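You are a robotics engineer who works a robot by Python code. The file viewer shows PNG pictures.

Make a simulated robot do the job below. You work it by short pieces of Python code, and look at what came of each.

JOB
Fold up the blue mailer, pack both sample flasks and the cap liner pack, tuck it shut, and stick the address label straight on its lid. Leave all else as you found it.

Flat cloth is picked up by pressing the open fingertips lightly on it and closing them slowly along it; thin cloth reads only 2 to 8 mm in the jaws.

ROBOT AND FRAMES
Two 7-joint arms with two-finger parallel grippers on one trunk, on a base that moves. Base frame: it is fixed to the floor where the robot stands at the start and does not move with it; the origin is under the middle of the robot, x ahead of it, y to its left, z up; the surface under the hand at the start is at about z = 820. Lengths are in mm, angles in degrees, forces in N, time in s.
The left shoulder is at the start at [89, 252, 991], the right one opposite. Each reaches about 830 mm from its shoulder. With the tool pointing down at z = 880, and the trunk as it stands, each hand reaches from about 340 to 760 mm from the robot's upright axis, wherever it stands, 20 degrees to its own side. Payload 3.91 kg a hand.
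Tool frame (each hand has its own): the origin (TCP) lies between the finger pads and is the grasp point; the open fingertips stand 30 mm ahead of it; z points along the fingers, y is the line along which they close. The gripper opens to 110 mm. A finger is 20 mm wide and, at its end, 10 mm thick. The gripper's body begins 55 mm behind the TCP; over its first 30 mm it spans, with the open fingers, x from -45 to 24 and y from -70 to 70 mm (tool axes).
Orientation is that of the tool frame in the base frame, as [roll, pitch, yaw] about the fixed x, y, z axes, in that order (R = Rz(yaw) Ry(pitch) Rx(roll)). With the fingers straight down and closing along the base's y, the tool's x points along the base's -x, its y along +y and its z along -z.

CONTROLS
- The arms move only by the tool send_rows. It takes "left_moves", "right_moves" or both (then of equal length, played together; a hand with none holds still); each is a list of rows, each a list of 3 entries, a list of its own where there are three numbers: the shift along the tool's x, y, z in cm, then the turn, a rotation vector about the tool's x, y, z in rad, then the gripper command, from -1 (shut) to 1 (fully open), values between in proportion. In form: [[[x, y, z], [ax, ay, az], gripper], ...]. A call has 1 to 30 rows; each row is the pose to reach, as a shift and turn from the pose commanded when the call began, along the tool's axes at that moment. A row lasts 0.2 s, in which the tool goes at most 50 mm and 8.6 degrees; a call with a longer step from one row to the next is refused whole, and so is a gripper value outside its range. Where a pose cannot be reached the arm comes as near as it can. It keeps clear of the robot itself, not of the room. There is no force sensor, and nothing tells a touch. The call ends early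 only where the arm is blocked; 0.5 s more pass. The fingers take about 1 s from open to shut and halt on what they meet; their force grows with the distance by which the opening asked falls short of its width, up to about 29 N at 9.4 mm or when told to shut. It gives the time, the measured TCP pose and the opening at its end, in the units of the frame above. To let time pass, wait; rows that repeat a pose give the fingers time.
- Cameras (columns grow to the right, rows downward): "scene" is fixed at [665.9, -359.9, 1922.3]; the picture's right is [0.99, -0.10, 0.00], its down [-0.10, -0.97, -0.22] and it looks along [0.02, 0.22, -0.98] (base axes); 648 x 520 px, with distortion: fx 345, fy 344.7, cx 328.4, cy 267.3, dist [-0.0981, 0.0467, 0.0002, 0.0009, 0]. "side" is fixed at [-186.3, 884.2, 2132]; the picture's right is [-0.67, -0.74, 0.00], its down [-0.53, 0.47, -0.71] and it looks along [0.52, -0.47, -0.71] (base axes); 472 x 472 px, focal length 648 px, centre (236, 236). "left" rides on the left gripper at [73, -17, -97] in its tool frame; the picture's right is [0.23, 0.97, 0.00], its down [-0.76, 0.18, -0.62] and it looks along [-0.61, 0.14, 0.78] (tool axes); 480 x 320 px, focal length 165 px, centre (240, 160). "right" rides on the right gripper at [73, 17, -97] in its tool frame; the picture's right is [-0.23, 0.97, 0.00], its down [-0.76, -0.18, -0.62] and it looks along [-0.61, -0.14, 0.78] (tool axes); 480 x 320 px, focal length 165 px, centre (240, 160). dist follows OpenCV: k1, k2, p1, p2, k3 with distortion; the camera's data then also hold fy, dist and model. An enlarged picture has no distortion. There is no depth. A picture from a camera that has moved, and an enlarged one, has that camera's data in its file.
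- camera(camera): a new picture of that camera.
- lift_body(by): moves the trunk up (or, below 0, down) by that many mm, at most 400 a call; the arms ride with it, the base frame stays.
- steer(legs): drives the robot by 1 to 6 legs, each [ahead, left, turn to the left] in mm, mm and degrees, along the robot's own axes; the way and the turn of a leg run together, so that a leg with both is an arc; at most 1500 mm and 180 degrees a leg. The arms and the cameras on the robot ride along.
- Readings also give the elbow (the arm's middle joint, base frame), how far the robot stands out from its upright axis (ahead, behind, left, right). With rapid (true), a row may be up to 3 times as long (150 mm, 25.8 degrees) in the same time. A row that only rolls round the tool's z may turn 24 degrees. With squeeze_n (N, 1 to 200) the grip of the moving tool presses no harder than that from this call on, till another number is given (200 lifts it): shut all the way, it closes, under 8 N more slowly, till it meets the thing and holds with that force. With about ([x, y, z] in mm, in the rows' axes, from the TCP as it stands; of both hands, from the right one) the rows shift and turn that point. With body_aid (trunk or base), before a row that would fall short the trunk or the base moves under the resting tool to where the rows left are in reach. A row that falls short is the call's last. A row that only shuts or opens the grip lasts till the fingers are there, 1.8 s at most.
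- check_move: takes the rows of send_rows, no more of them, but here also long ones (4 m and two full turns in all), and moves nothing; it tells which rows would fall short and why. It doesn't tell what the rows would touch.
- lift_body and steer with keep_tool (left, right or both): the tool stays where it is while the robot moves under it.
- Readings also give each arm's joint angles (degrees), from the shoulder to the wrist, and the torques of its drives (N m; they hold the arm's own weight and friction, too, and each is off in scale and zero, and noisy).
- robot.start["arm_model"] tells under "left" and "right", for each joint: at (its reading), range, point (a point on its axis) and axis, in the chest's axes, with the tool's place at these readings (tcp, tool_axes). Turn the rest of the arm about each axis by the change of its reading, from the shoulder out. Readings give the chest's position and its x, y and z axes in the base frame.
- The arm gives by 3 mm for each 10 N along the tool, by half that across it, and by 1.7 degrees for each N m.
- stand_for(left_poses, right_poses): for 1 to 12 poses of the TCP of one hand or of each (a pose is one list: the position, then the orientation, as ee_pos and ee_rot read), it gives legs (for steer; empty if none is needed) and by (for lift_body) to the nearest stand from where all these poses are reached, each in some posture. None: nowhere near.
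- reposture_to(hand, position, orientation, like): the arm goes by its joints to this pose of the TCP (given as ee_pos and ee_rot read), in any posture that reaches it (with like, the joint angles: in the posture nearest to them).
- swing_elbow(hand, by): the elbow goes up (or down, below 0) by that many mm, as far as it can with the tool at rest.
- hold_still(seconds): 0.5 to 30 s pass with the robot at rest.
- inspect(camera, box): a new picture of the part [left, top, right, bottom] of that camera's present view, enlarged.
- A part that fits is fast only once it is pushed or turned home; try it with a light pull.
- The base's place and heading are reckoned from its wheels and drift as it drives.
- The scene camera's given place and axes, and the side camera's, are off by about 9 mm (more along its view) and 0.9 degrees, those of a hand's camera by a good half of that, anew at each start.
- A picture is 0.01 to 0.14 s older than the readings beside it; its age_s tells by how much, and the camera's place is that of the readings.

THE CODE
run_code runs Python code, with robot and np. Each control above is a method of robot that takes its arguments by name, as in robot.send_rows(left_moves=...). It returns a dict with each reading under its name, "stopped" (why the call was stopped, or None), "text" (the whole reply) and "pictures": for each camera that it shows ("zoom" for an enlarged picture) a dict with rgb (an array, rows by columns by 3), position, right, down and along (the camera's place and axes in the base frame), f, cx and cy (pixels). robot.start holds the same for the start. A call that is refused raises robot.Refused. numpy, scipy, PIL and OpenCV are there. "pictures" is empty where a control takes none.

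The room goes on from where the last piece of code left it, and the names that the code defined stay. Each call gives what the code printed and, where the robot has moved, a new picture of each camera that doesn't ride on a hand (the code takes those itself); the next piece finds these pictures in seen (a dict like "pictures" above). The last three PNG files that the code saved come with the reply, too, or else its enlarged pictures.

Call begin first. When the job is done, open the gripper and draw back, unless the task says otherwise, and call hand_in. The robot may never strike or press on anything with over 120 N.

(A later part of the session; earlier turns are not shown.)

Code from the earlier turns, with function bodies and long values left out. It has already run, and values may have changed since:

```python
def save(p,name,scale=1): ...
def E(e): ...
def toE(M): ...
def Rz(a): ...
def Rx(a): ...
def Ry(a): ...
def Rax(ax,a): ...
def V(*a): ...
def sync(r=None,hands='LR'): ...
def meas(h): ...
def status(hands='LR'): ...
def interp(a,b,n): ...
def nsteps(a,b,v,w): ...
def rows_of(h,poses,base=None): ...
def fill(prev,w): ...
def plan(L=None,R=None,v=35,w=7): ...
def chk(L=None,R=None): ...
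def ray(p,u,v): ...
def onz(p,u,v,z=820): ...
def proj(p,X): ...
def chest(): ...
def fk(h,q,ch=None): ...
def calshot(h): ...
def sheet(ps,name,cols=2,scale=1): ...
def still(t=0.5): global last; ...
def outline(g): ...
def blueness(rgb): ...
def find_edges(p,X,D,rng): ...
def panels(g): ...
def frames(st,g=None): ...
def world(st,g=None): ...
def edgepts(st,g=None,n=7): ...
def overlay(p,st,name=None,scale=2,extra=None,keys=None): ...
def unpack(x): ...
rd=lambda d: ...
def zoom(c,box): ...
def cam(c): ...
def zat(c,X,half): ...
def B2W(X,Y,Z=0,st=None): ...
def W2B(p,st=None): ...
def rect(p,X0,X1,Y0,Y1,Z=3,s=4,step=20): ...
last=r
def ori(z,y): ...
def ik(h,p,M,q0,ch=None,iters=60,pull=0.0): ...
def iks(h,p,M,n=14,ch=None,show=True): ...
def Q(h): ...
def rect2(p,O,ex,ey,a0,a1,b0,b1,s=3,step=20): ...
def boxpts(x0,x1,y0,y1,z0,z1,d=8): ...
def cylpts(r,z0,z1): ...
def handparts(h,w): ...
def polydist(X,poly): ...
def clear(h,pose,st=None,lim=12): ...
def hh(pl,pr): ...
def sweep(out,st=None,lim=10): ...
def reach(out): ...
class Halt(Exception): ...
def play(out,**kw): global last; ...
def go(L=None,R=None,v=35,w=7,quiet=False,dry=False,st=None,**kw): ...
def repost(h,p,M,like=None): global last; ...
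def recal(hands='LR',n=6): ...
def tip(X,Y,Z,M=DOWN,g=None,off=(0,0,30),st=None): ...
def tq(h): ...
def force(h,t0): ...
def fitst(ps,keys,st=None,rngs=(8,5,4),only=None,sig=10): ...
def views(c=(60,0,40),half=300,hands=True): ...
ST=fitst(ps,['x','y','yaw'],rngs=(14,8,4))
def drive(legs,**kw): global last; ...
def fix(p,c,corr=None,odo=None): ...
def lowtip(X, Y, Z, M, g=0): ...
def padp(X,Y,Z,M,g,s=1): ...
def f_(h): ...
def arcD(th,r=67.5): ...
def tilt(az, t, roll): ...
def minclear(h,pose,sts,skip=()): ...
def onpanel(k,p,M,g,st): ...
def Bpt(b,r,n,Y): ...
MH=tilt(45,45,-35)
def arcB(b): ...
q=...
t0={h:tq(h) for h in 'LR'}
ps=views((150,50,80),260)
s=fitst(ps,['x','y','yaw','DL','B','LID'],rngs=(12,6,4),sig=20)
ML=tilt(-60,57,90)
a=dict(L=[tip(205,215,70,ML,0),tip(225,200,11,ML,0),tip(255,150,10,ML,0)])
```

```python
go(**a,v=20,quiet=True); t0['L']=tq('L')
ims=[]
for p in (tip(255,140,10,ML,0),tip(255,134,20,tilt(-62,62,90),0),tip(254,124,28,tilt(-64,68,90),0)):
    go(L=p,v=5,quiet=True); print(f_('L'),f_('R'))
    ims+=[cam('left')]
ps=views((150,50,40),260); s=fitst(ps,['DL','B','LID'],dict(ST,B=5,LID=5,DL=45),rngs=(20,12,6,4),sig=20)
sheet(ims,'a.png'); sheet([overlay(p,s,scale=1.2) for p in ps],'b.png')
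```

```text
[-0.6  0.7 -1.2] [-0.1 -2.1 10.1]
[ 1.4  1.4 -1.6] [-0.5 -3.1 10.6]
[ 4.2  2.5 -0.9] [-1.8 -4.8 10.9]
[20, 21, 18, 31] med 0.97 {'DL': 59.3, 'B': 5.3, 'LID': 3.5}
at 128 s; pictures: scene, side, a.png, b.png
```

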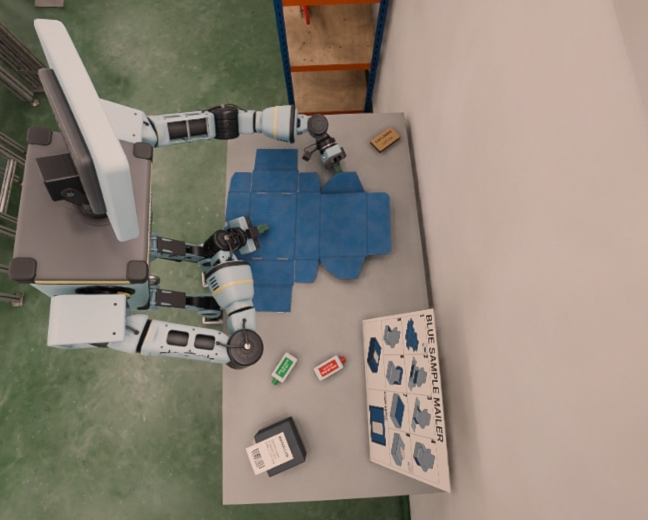

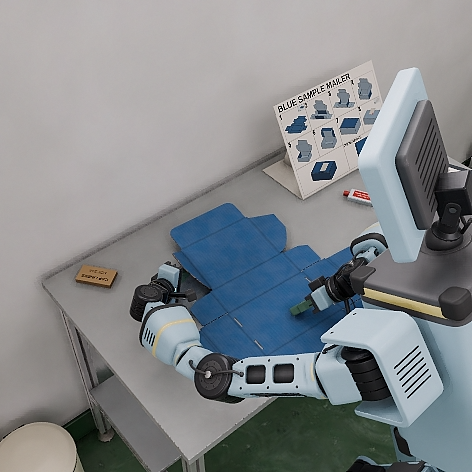

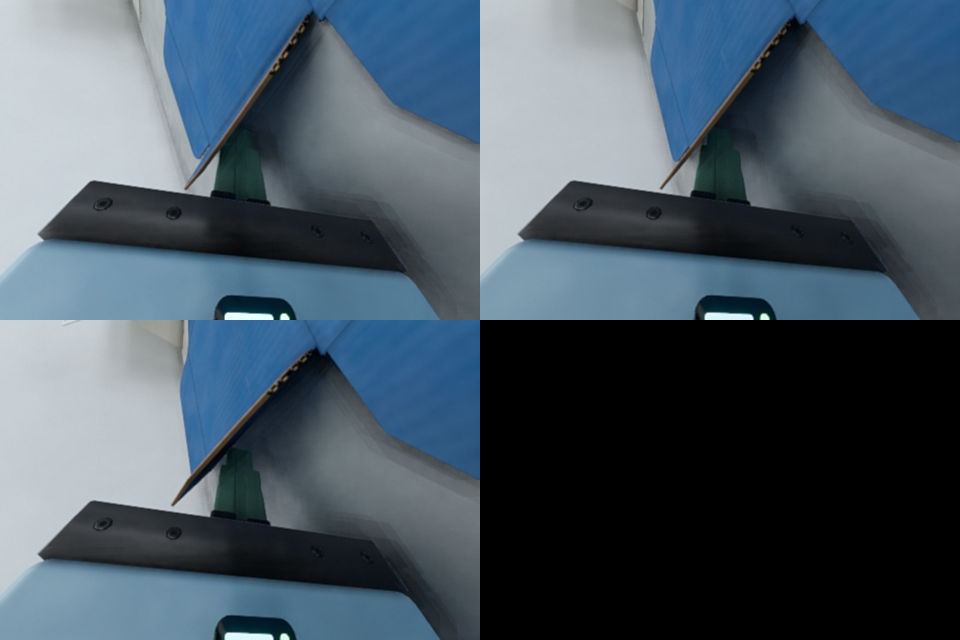

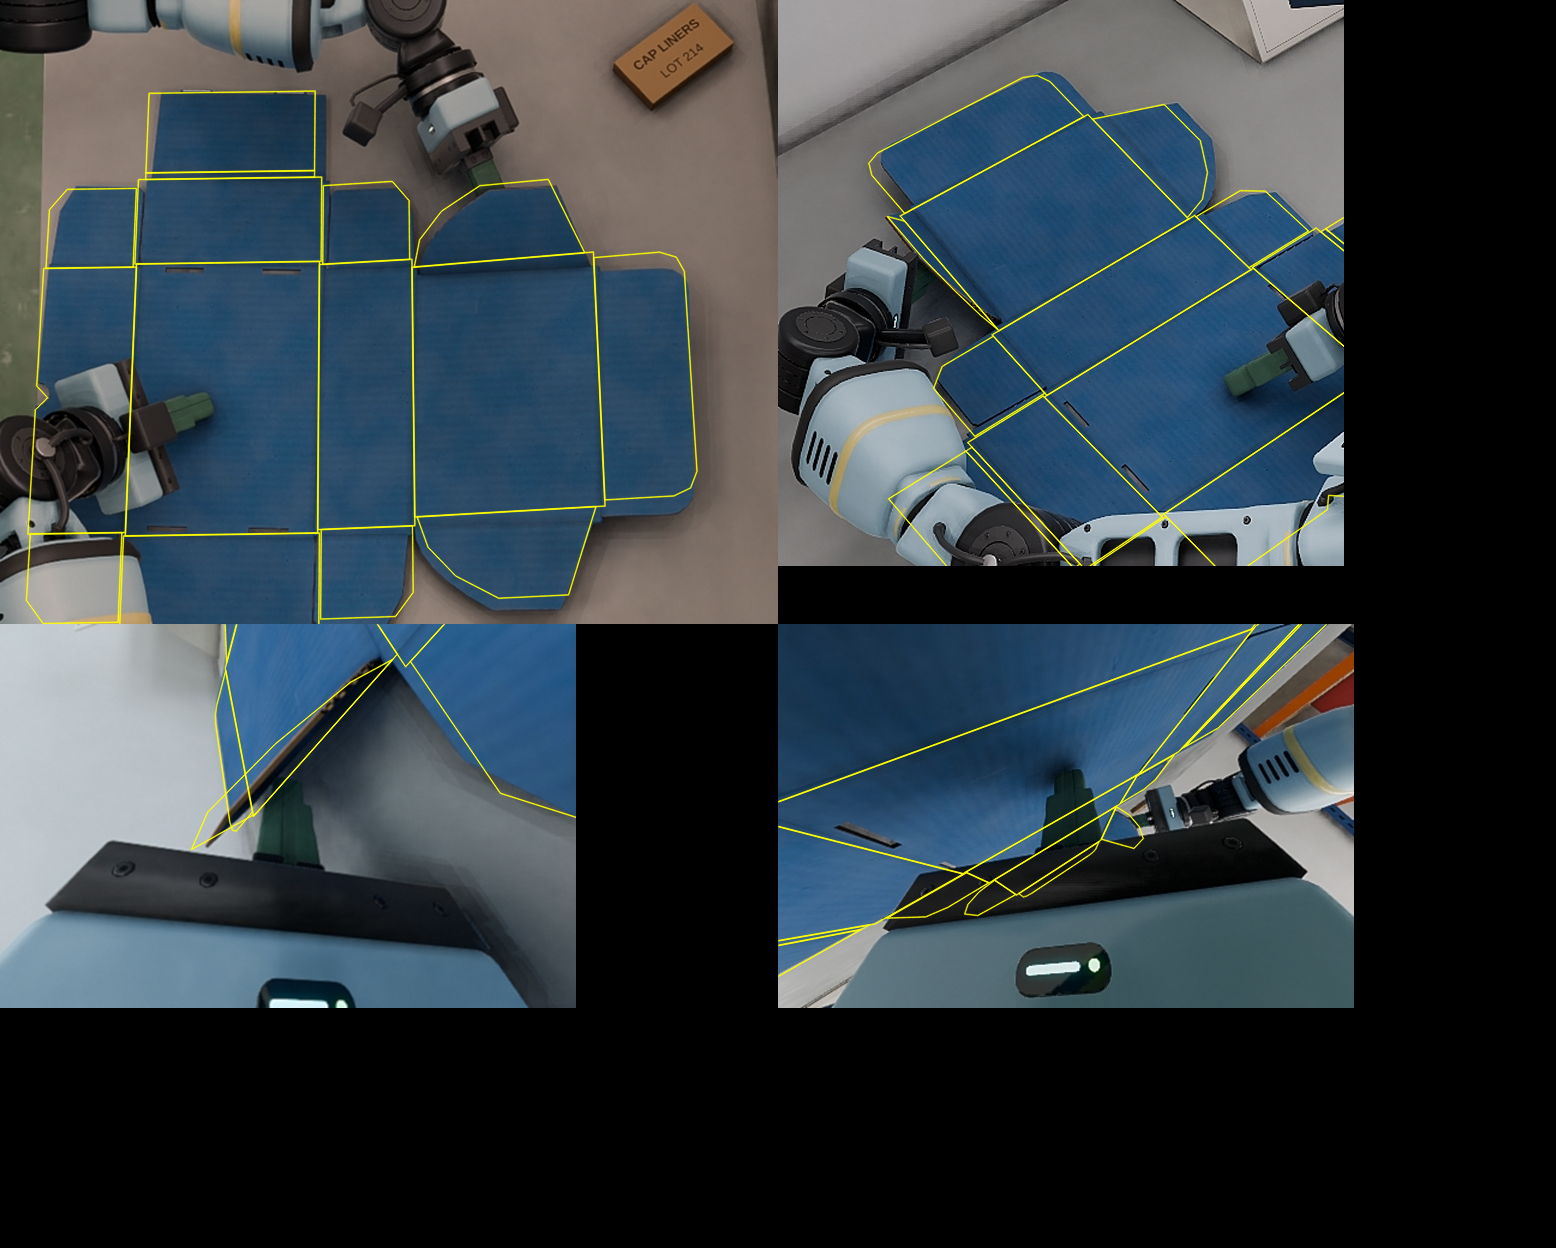

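```python
go(L=[tip(255,150,12,ML,0),tip(230,205,16,ML,0)],v=10,quiet=True)
ps=views((150,50,40),260); s=fitst(ps,['x','y','yaw','DL'],dict(ST,yaw=-6),rngs=(12,6,4),sig=20); ST=s
def pinchD(b,g,ell=172,ang=28,st=None,X=258): 
    return onpanel('DL',(X-(ell-172)*np.tan(np.radians(ang)),ell,-1.5),ori([np.sin(np.radians(ang)),-np.cos(np.radians(ang)),0],[0,0,-1]),g,dict(st or ST,B=b))
q=Q('L')
for b,g,ell in((0,16,235),(0,16,172),(20,3,172),(40,3,172),(60,3,172),(75,3,172),(90,3,172)):
    p=pinchD(b,g,ell); q,e=ik('L',p[0],p[1],q,pull=.1); print(b,q.round(0),round(e,3),{'-'.join(k):round(v) for k,v in clear('L',p,dict(ST,B=b),20).items()},fk('L',q)[2][[3,5]].round(0).tolist())
```

```text
[107, 86, 29, 44] med 0.55 {'x': 521.0, 'y': 81.0, 'yaw': -6.5, 'DL': 36.4}
0 [ 78.  36. -38.  61. 101. -64.   6.] 0.0 {'f+-DL': 16, 'f--DL': 16} [[387.0, 432.0, 983.0], [695.0, 411.0, 993.0]]
0 [ 79.  24. -34.  49.  94. -63.   2.] 0.0 {'f+-table': 3, 'f+-DL': 6, 'f--DL': 6, 'body-table': 10} [[414.0, 374.0, 970.0], [722.0, 357.0, 955.0]]
20 [ 67.  29. -24.  72.  92. -54.  -4.] 0.0 {'f+-DL': 0, 'f--DL': 0} [[369.0, 401.0, 933.0], [672.0, 362.0, 977.0]]
40 [ 55.  28. -11.  88.  94. -50. -18.] 0.0 {'f+-DL': 0, 'f--DL': 0} [[323.0, 401.0, 894.0], [618.0, 369.0, 980.0]]
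60 [ 44.  20.   2.  99. 100. -52. -39.] 0.0 {'f+-DL': 0, 'f--DL': 0} [[278.0, 370.0, 853.0], [565.0, 375.0, 965.0]]
75 [ 38.  13.  11. 103. 107. -59. -57.] 0.0 {'f+-DL': 0, 'f--DL': 0} [[248.0, 331.0, 829.0], [531.0, 379.0, 942.0]]
90 [ 33.   7.  17. 105. 117. -67. -75.] 0.0 {'f+-DL': 0, 'f--DL': 0} [[222.0, 299.0, 816.0], [504.0, 382.0, 910.0]]
at 130 s; pictures: scene, side, 297_zoom.png, 298_zoom.png
```

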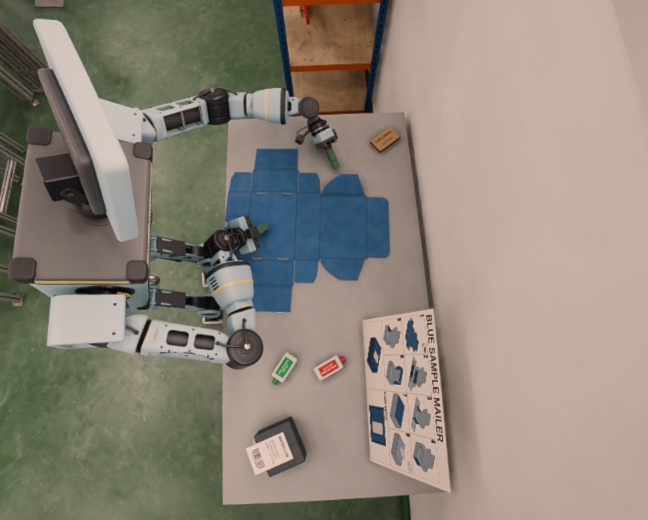

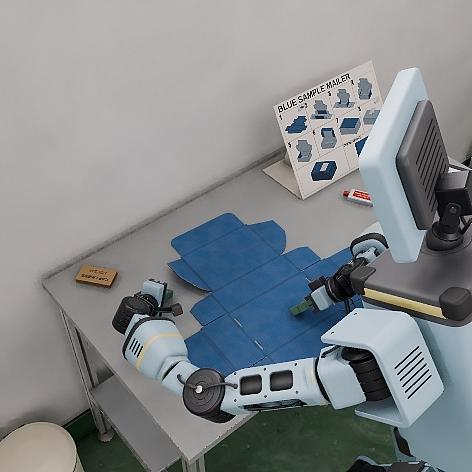

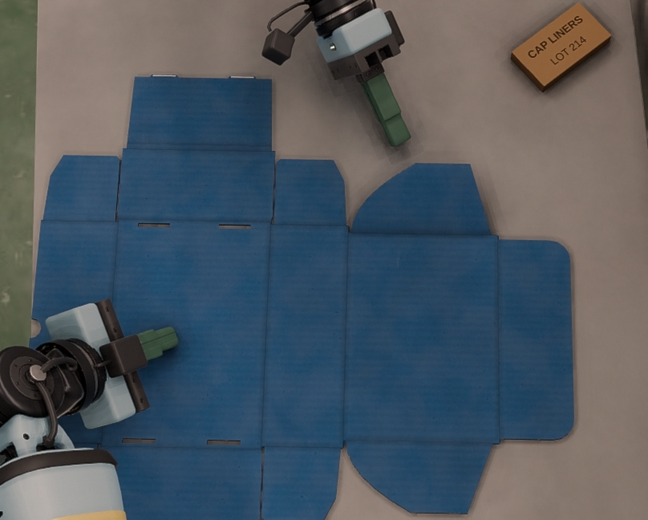

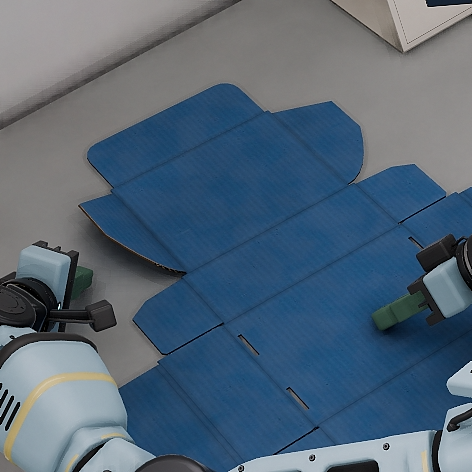

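```python
go(L=[pinchD(0,18,240),pinchD(0,16,174)],v=12); t0['L']=tq('L')
im=[cam('left')]
go(L=[(None,None,0)]*2,quiet=True,squeeze_n=20); print(last['left_grip_width'],f_('L'))
im+=[cam('left')]
go(L=[pinchD(b,0,174) for b in range(5,36,5)],v=16); print(f_('L'),f_('R'))
ps=views((150,50,80),260); sheet([overlay(p,dict(ST,B=35),scale=1.2) for p in ps],'b.png'); sheet(im,'a.png')
```

```text
L pos [794.  213.3 857.1] rot [-122.8   16.5 -163.3] w 16.1 err [-0.8 -0.8  0.1] 0.4deg q [ 82.  29. -47.  50. 106. -57.   0.] el [416. 392. 986.]
t 133.0 stopped None
2.6 [-2.3  1.1  1.4]
L pos [744.4 221.  950.5] rot [-103.5   47.6 -152.1] w 2.4 err [ 0.4  1.1 -1. ] 0.6deg q [ 64.  40. -33.  85. 110. -37. -18.] el [334. 455. 942.]
t 136.1 stopped None
[ 8.7 -6.  -1.9] [-1.1 -0.3 13.6]
at 136 s; pictures: scene, side, b.png, a.png
```

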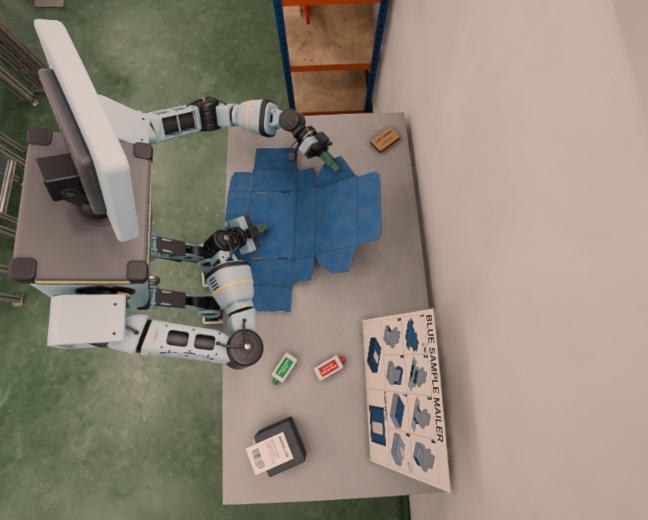

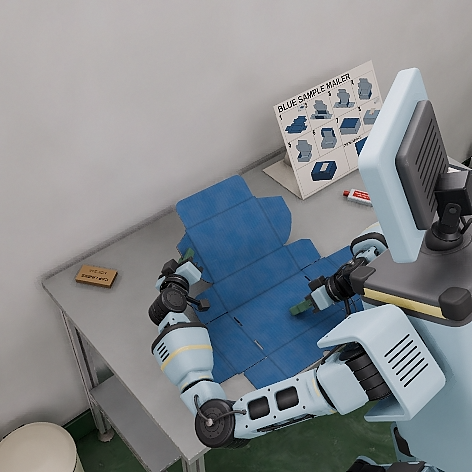

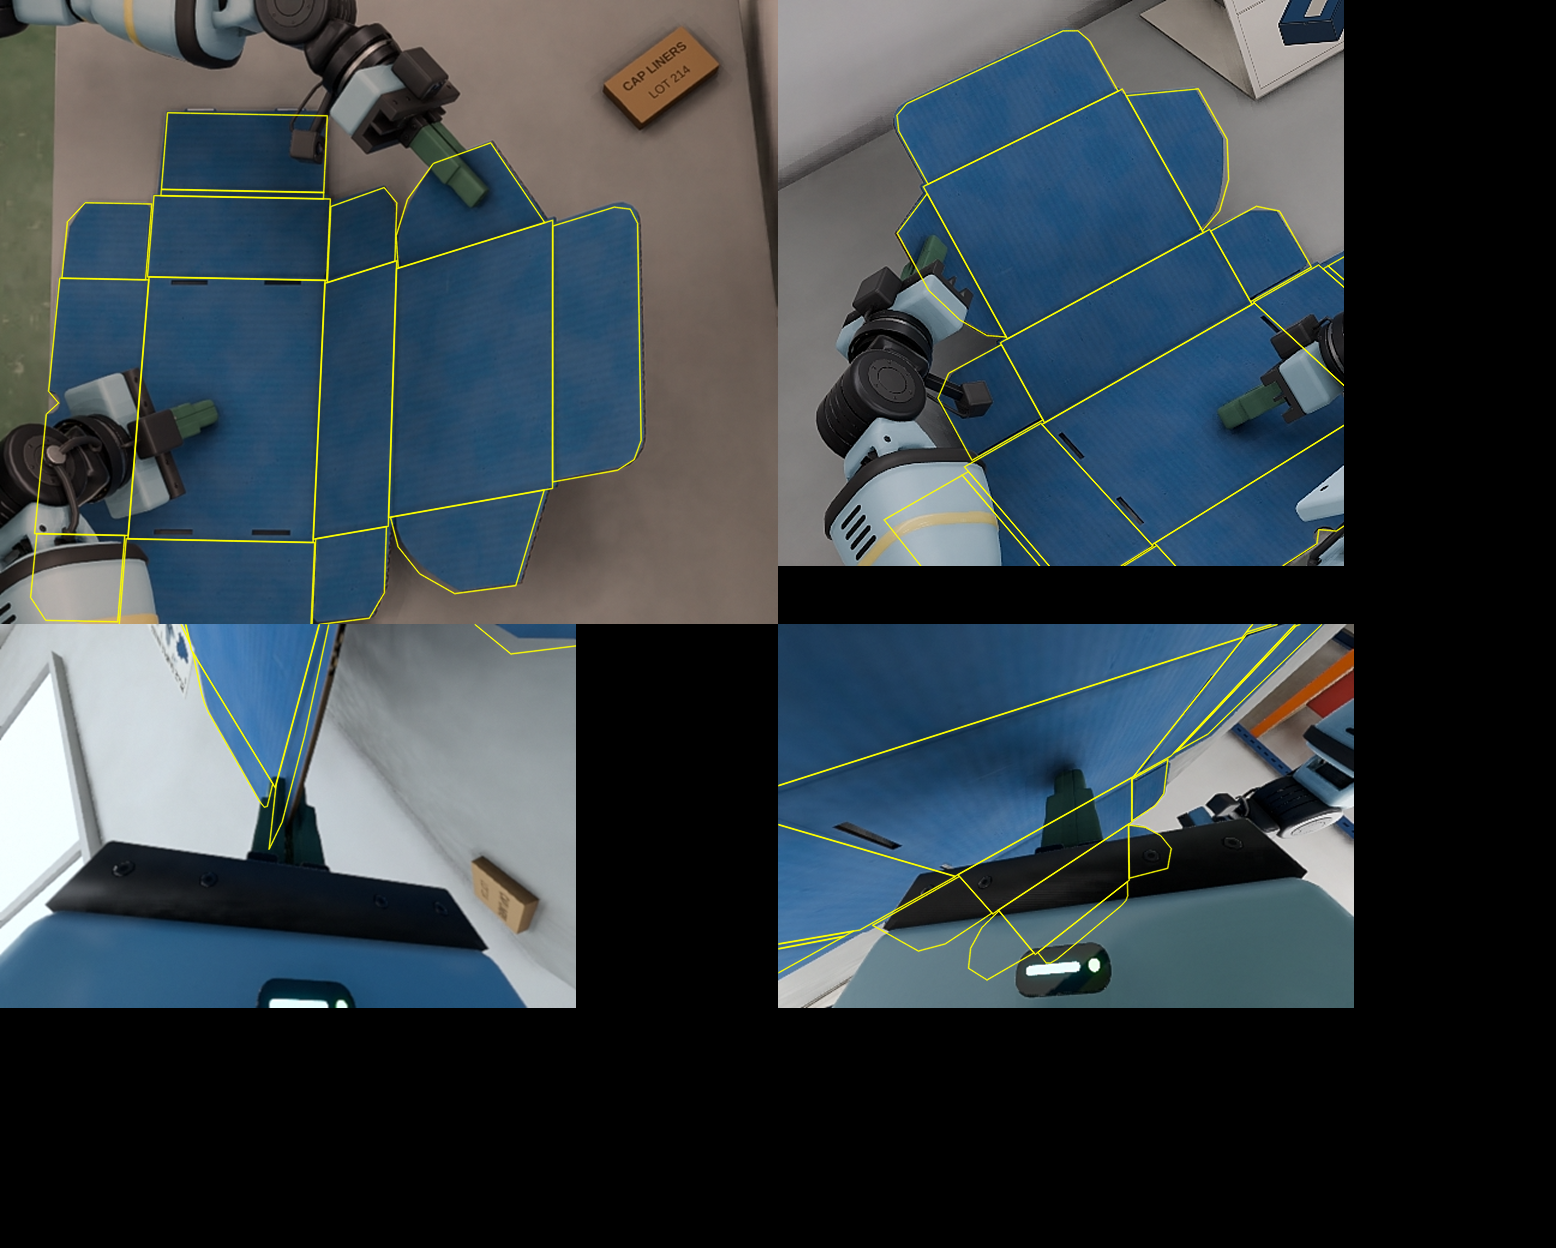

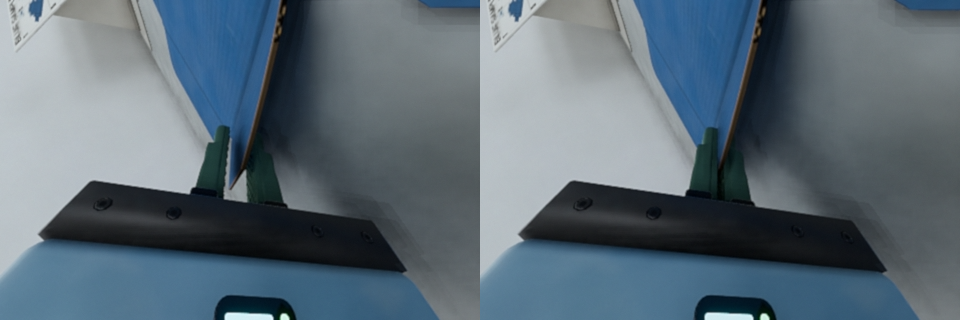

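```python
go(L=[pinchD(b,0,174) for b in range(40,56,5)],v=16)
if last['left_elbow'][2]>880: go(L=[pinchD(b,0,174) for b in (60,65,72)],v=16)
ps=views((130,50,100),280); sheet([overlay(p,dict(ST,B=72),scale=1.2) for p in ps[:2]],'b.png')
```

```text
L pos [693.2 225.6 986.8] rot [ -79.4   62.  -132.5] w 2.4 err [ 0.3 -0.2  0.6] 0.2deg q [ 49.  38. -18.  96. 118. -35. -41.] el [286. 448. 905.]
t 137.4 stopped None
L pos [ 641.7  231.3 1000.8] rot [-40.7  67.8 -97.2] w 2.4 err [-0.7 -0.3  0.4] 0.2deg q [ 38.  30.  -4. 103. 125. -42. -63.] el [241. 417. 866.]
t 138.5 stopped None
at 139 s; pictures: scene, side, b.png
```

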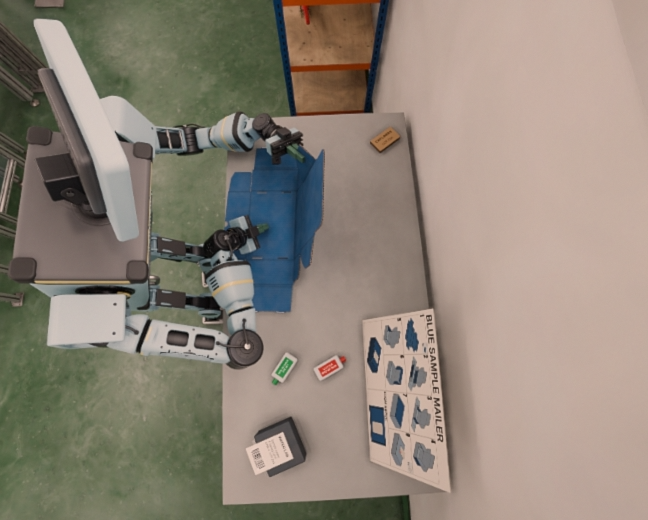

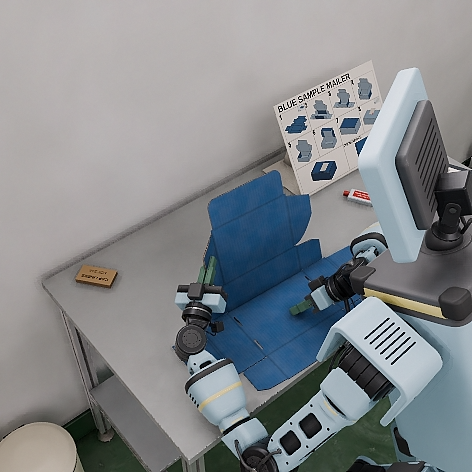

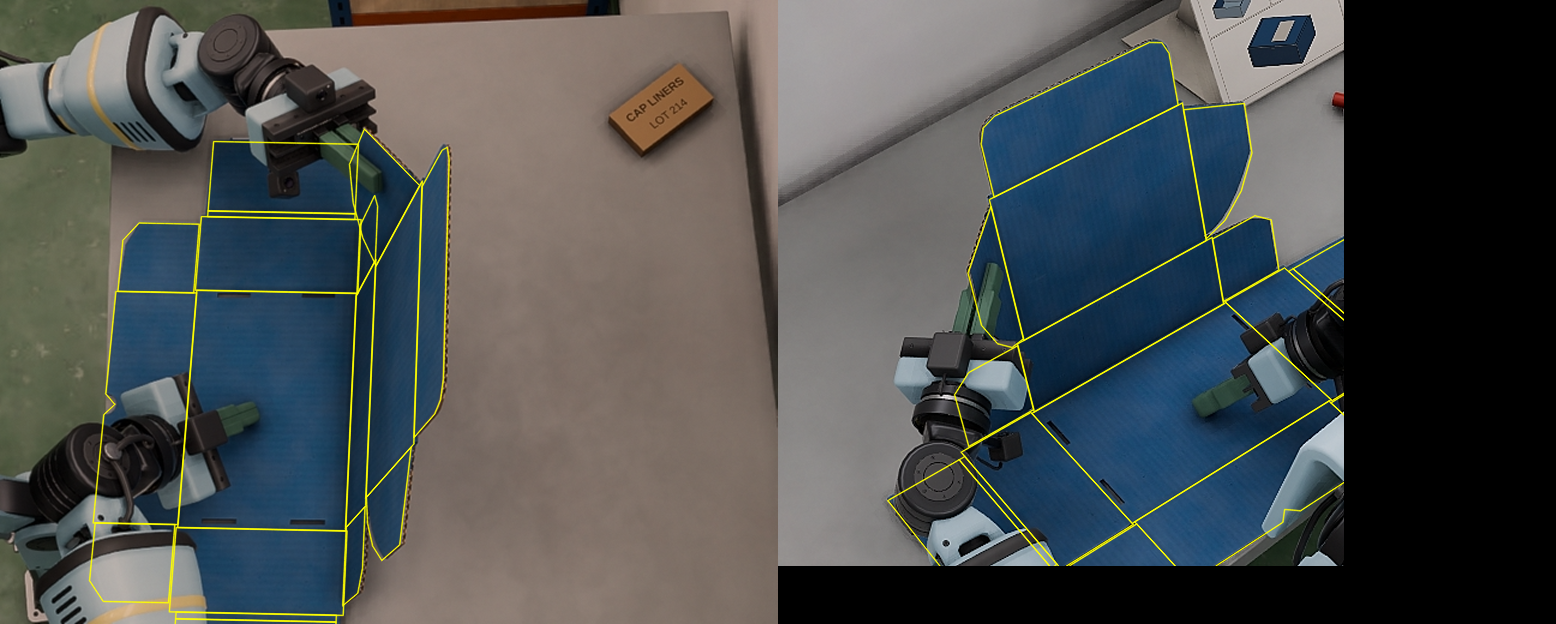

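```python
go(L=[pinchD(b,0,174) for b in (65,58,50,42)],v=20,quiet=True)
go(L=[(None,None,30)]*2,quiet=True)
go(L=pinchD(42,30,245),v=20)
ps=views((150,50,100),280); s=fitst(ps,['x','y','yaw','B','LID','DL'],dict(ST,B=40),rngs=(16,10,6,4),sig=20)
sheet([overlay(p,s,scale=1.2) for p in ps],'b.png')
```

```text
L pos [677.1 284.5 970.2] rot [ -97.1   52.9 -147.6] w 29.3 err [-1.  -0.5 -1.5] 0.1deg q [ 48.  50. -18.  97. 122. -38. -29.] el [264. 498. 942.]
t 142.7 stopped None
[94, 71, 23, 34] med 0.36 {'x': 522.5, 'y': 82.0, 'yaw': -7.0, 'B': 28.7, 'LID': 1.6, 'DL': 37.4}
at 143 s; pictures: scene, side, b.png
```

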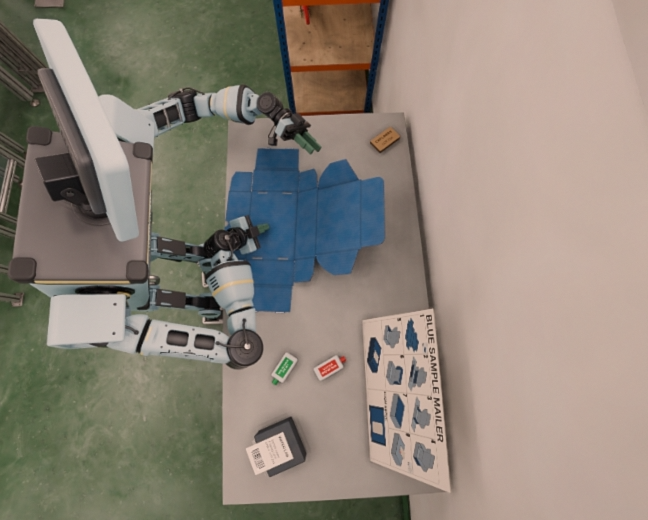

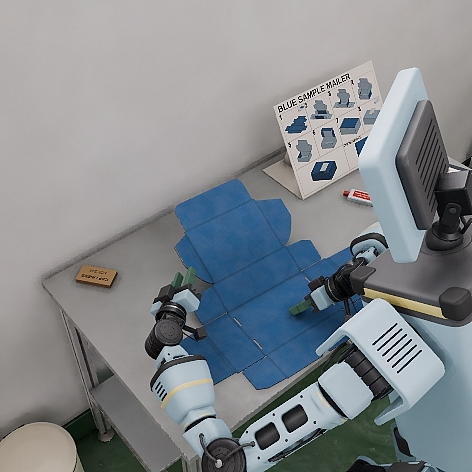

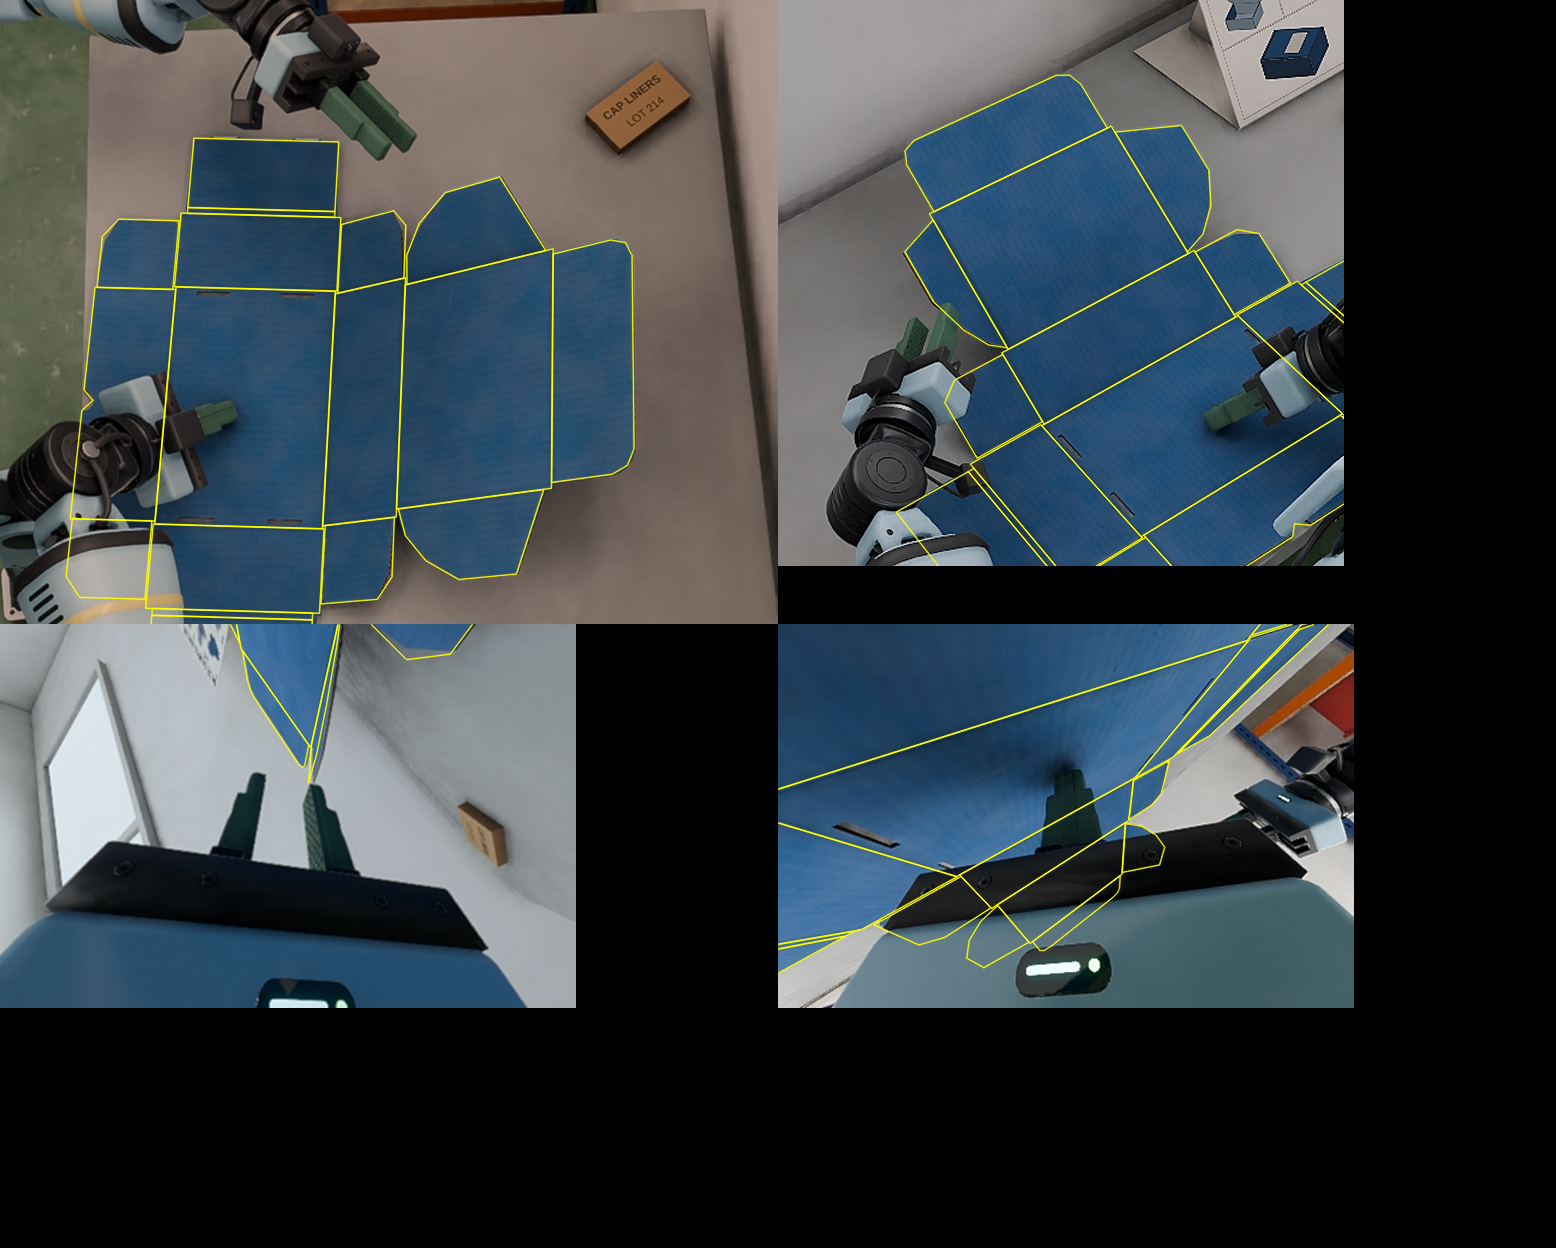

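```python
ST=s; sts=[dict(ST,B=b,LID=0) for b in (100,120,130,142)]
for X,Y,az,t,roll in [(0,-190,80,35,-80),(0,-190,70,35,-70),(0,-190,90,30,-90),(0,-190,90,30,0),(0,-195,75,35,-90)]:
    ps_=lowtip(X,Y,3,tilt(az,t,roll)); q,e=ik('R',ps_[0],ps_[1],Q('R'),pull=.1)
    print(X,az,t,roll,minclear('R',ps_,sts,('base','table','SR','PR','IR')),q.round(0),round(e,3),fk('R',q)[2][3].round(0))
def pD(b,dl,g,ell=172,lid=None): return pinchD(b,g,ell,-8,dict(ST,DL=dl,LID=ST['LID'] if lid is None else lid),X=262)
q=Q('L')
for b,dl,g,ell in((28.7,37,24,240),(28.7,37,20,172),(50,25,3,172),(70,12,3,172),(90,0,3,172),(90,-28,3,172),(115,0,3,172),(140,0,3,172)):
    p=pD(b,dl,g,ell); q,e=ik('L',p[0],p[1],q,pull=.1); print(b,q.round(0),round(e,3),{'-'.join(k):round(v) for k,v in clear('L',p,dict(ST,B=b,DL=dl),20).items()},fk('L',q)[2][[3,5]].round(0).tolist())
```

```text
0 80 35 -80 (5, ('body', 'DR')) [ 88.  56. -84. 128.  67. -51.  79.] 0.0 [ 343. -510. 1042.]
0 70 35 -70 (1, ('body', 'DR')) [ 86.  56. -83. 132.  56. -54.  86.] 0.0 [ 340. -509. 1035.]
0 90 30 -90 (-1, ('body', 'DR')) [ 91.  52. -84. 124.  76. -58.  76.] 0.0 [ 361. -497. 1045.]
0 90 30 0 (11, ('body', 'DR')) [ 104.   52. -100.  124.   79.  -49.  -11.] 0.0 [ 377. -496. 1088.]
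0 75 35 -90 (7, ('body', 'DR')) [ 83.  56. -79. 130.  62. -54.  95.] 0.0 [ 332. -512. 1029.]
28.7 [ 96.  33. -46.  46. 108. -89. -19.] 0.0 {} [[434.0, 415.0, 1058.0], [741.0, 424.0, 1092.0]]
28.7 [ 92.  28. -44.  47. 104. -83. -18.] 0.0 {'f+-DL': 8, 'f--DL': 8} [[439.0, 389.0, 1031.0], [746.0, 368.0, 1052.0]]
50 [ 78.  34. -29.  67. 110. -81. -32.] 0.0 {'f+-DL': 0, 'f--DL': 0} [[393.0, 426.0, 984.0], [694.0, 401.0, 1047.0]]
70 [ 70.  34. -19.  73. 117. -87. -52.] 0.0 {'f+-DL': 0, 'f--DL': 0} [[368.0, 431.0, 956.0], [667.0, 422.0, 1034.0]]
90 [ 66.  36. -16.  78. 124. -93. -72.] 0.0 {'f+-DL': 0, 'f--DL': 0} [[348.0, 443.0, 946.0], [645.0, 430.0, 1030.0]]
90 [  97.   28.  -60.   37.  143. -115.  -98.] 0.108 {'f+-DL': 0, 'f--DL': 0} [[448.0, 386.0, 1055.0], [756.0, 387.0, 1033.0]]
115 [ 47.  46. -11.  98. 130. -82. -97.] 0.0 {'f+-DL': 0, 'f--DL': 0} [[264.0, 490.0, 932.0], [559.0, 440.0, 1010.0]]
140 [  28.   36.    8.  107.  122.  -89. -122.] 0.0 {'f+-DL': 0, 'f--DL': 0} [[191.0, 451.0, 874.0], [489.0, 449.0, 954.0]]
at 143 s; pictures: none, as the robot has not moved
```

```python
MH2=tilt(90,35,0)
print(minclear('R',lowtip(5,-200,3,MH2),sts,('base','table','SR','PR','IR')))
go(R=lowtip(-15,-10,45,MH),quiet=True)
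a=dict(R=[lowtip(5,-200,45,MH2),lowtip(5,-200,8,MH2)],L=[pD(28.7,37.4,24,245)]); go(**a,dry=True); go(**a)
t0={h:tq(h) for h in 'LR'}
go(R=lowtip(5,-200,-5,MH2),v=5,quiet=True); print(f_('R'))
go(L=pD(28.7,37.4,20,172),v=14,quiet=True); im=cam('left')
go(L=[(None,None,0)]*2,quiet=True); print(last['left_grip_width'])
go(L=[pD(b,np.interp(b,[30,100],[37,5]),0,lid=0) for b in range(35,101,5)],v=18)
ps=views((100,50,100),280); sheet([overlay(p,dict(ST,B=100,DL=5,LID=0),scale=1.2) for p in ps[:2]],'b.png')
```

```text
(14, ('f-', 'EBR'))
n 13 clear: {'R-f+-table': (8, 12), 'R-f+-SR': (5, 12), 'R-f+-PR': (5, 12), 'R-f+-IR': (8, 12), 'R-f--table': (8, 12), 'R-f--SR': (5, 12), 'R-f--PR': (5, 12), 'R-f--IR': (8, 12)}
L pos [754.7 275.3 983.6] rot [-130.6   25.6  166. ] w 23.8 err [-1.   1.2 -1. ] 0.3deg q [ 96.  34. -48.  46. 110. -88. -19.] el [ 431.  420. 1063.]
R pos [ 501.4 -134.4  856. ] rot [179.7  34.9 -97.2] w 0.0 err [ 0.4 -0.2 -2.3] 0.3deg q [ 122.   52. -123.  123.   88.  -30.  -18.] el [ 384. -496. 1153.]
t 147.2 stopped None
[-1.8 -3.8 18.8]
2.4
L pos [589.5 248.2 999.6] rot [122.1  77.1  31.3] w 2.4 err [-0.4  1.3 -0.6] 1.1deg q [ 55.  45. -17.  92. 130. -80. -82.] el [294. 483. 948.]
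t 155.5 stopped None
at 155 s; pictures: scene, side, b.png
```

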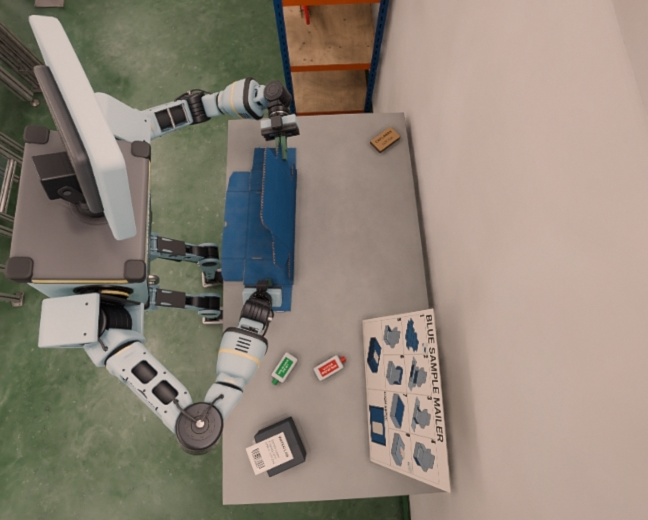

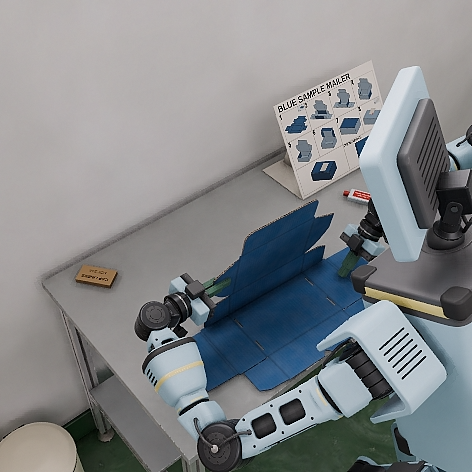

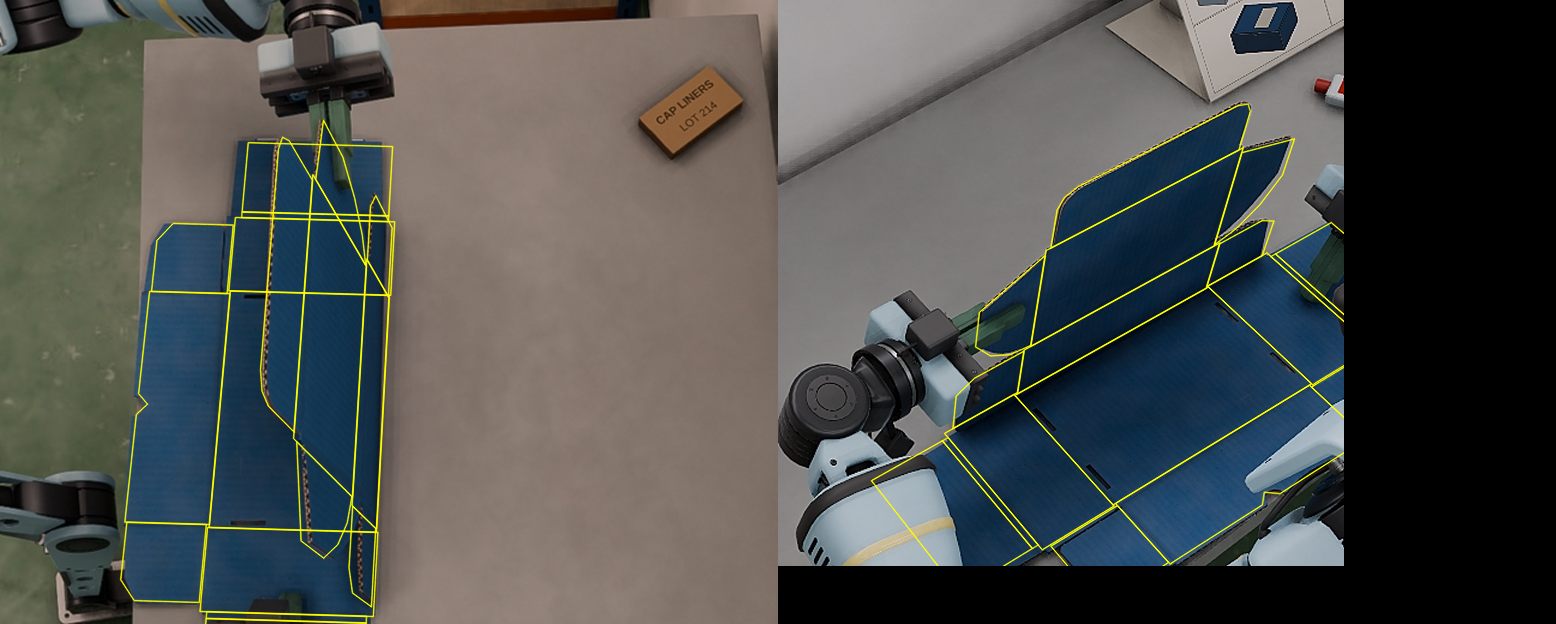

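```python
s=fitst(ps,['x','y','yaw','B','LID'],dict(ST,B=100,DL=5,LID=0),rngs=(10,6,4),sig=10)
go(L=[pD(b,dl,0,lid=0) for b,dl in((105,-3),(110,-11),(115,-19),(120,-26),(125,-15),(130,-3),(132,0))],v=18)
ps=views((50,50,100),280); s2=fitst(ps,['x','y','yaw','B','LID'],dict(s,B=131,DL=0,LID=0),rngs=(10,6,4),sig=10); im=[overlay(p,s2,scale=1.2) for p in ps[:2]]
go(L=[pD(b,0,0,lid=0) for b in(125,118,110,102,96,90)],v=20,quiet=True)
go(L=[(None,None,100)]*2,quiet=True); still(1)
ps=views((80,50,100),280); s=fitst(ps,['x','y','yaw','B','LID','DL'],dict(s,B=90,DL=0,LID=0),rngs=(20,12,6,4),sig=15)
sheet(im+[overlay(p,s,scale=1.2) for p in ps[:2]],'b.png')
```

```text
[43, 63, 29, 27] med 0.96 {'x': 519.1, 'y': 84.6, 'yaw': -5.8, 'B': 97.1, 'LID': 3.6}
L pos [505.3 259.1 959.9] rot [98.5 46.5  4.6] w 2.4 err [-0.3  1.8  1.7] 0.9deg q [  33.   48.   -5.  104.  132.  -79. -119.] el [209. 499. 925.]
t 158.4 stopped None
[25, 23, 58, 19] med 0.65 {'x': 519.4, 'y': 81.7, 'yaw': -5.9, 'B': 128.1, 'LID': 3.7}
[54, 86, 42, 30] med 0.92 {'x': 519.4, 'y': 83.0, 'yaw': -5.8, 'B': 84.5, 'LID': -3.5, 'DL': 8.2}
at 163 s; pictures: scene, side, b.png
```

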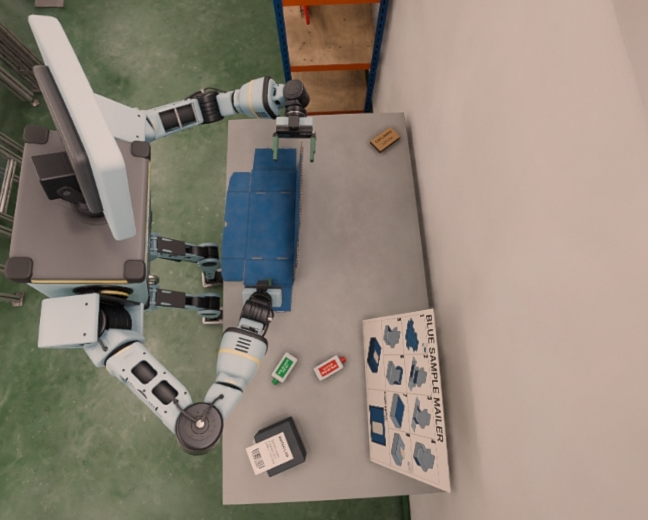

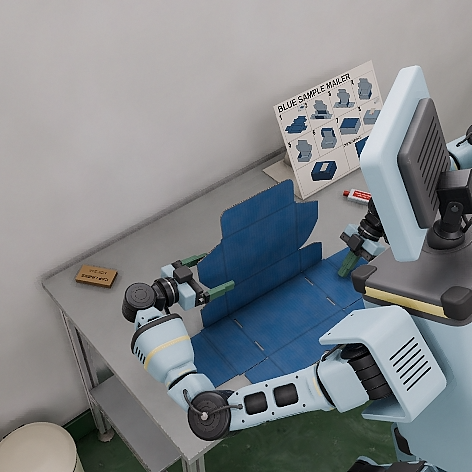

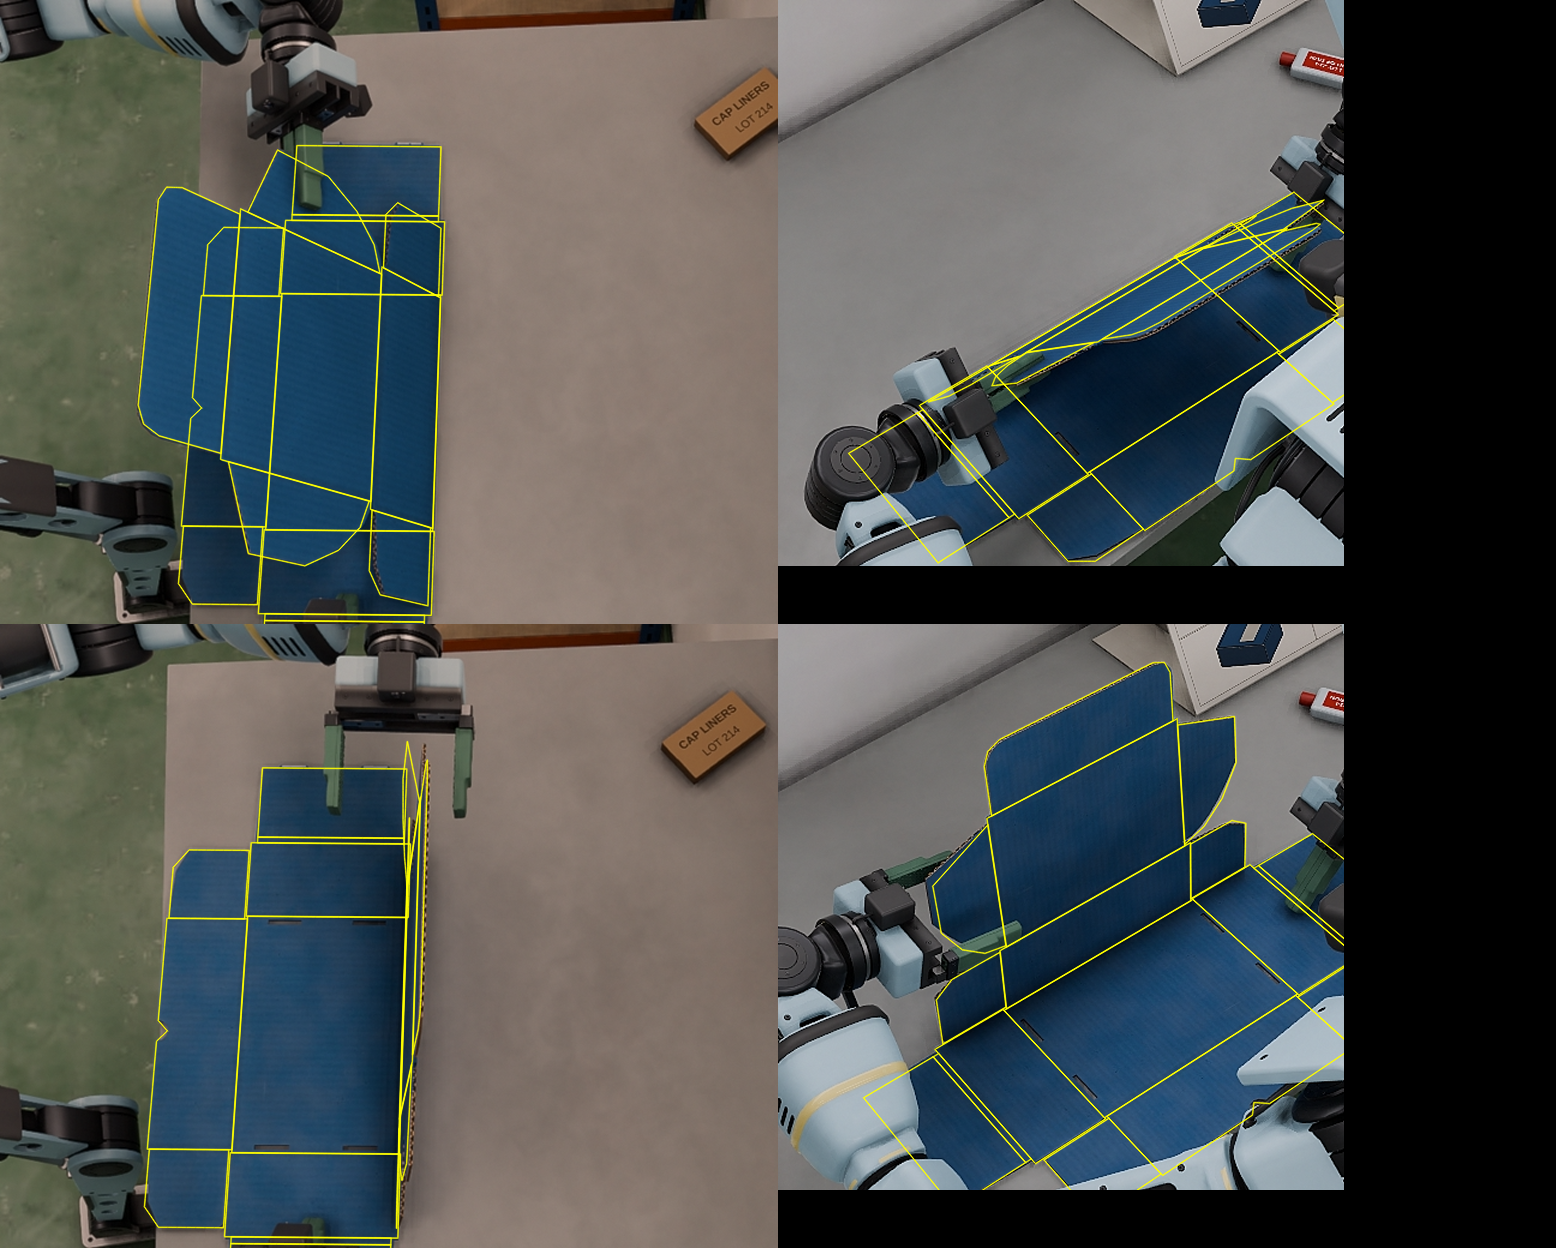

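```python
ST['z']=821.6
s=fitst(ps,['x','y','yaw','B','LID','DL'],dict(s,z=821.6,DL=0),rngs=(8,6,4),sig=10); ST=dict(s,DL=0)
def pinchD(b,g,ell=172,ang=28,st=None,X=258): 
    return onpanel('DL',(X-(ell-172)*np.tan(np.radians(ang)),ell,0),ori([np.sin(np.radians(ang)),-np.cos(np.radians(ang)),0],[0,0,-1]),g,dict(st or ST,B=b))
go(L=pD(83,0,40,lid=0),quiet=True); go(L=[(None,None,0)]*2,quiet=True); print(last['left_grip_width'])
go(L=[pD(b,0,0,lid=0) for b in(90,97,104,111,118,125,132,139)],v=22)
ps=views((50,50,100),280); s2=fitst(ps,['x','y','yaw','B','LID'],dict(s,B=137,DL=0,LID=0),rngs=(10,6,4),sig=10); im=[overlay(p,s2,scale=1.2) for p in ps[:2]]
go(L=[pD(b,0,0,lid=0) for b in(132,125,118,110,102,96,90)],v=22,quiet=True)
go(L=[(None,None,100)]*2,quiet=True); go(L=pD(90,0,100,260,lid=0)); still(3)
ps=views((80,50,100),280); s=fitst(ps,['x','y','yaw','B','LID','DL'],dict(s,B=90,DL=0,LID=0),rngs=(14,8,6,4),sig=10)
sheet([overlay(p,s,scale=1.2) for p in ps],'b.png')
```

```text
[61, 97, 38, 28] med 0.96 {'x': 519.7, 'y': 83.2, 'yaw': -5.7, 'B': 84.2, 'LID': -2.7, 'DL': 1.0}
2.3
L pos [482.6 259.7 939.4] rot [96.4 39.7  4.9] w 2.7 err [ 0.2 -0.1 -0.6] 1.0deg q [  25.   48.   -0.  108.  131.  -77. -128.] el [176. 498. 919.]
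t 170.1 stopped None
[25, 24, 64, 16] med 1.15 {'x': 518.8, 'y': 81.6, 'yaw': -5.1, 'B': 135.5, 'LID': 4.6}
L pos [ 626.1  332.3 1014.9] rot [177.9  82.   82.2] w 100.1 err [-0.6 -1.5  0.4] 0.3deg q [ 72.  46. -25.  66. 134. -99. -80.] el [343. 488. 997.]
t 175.6 stopped None
[69, 112, 32, 20] med 0.85 {'x': 518.7, 'y': 82.6, 'yaw': -5.1, 'B': 91.9, 'LID': -1.8, 'DL': 1.0}
at 179 s; pictures: scene, side, b.png
```

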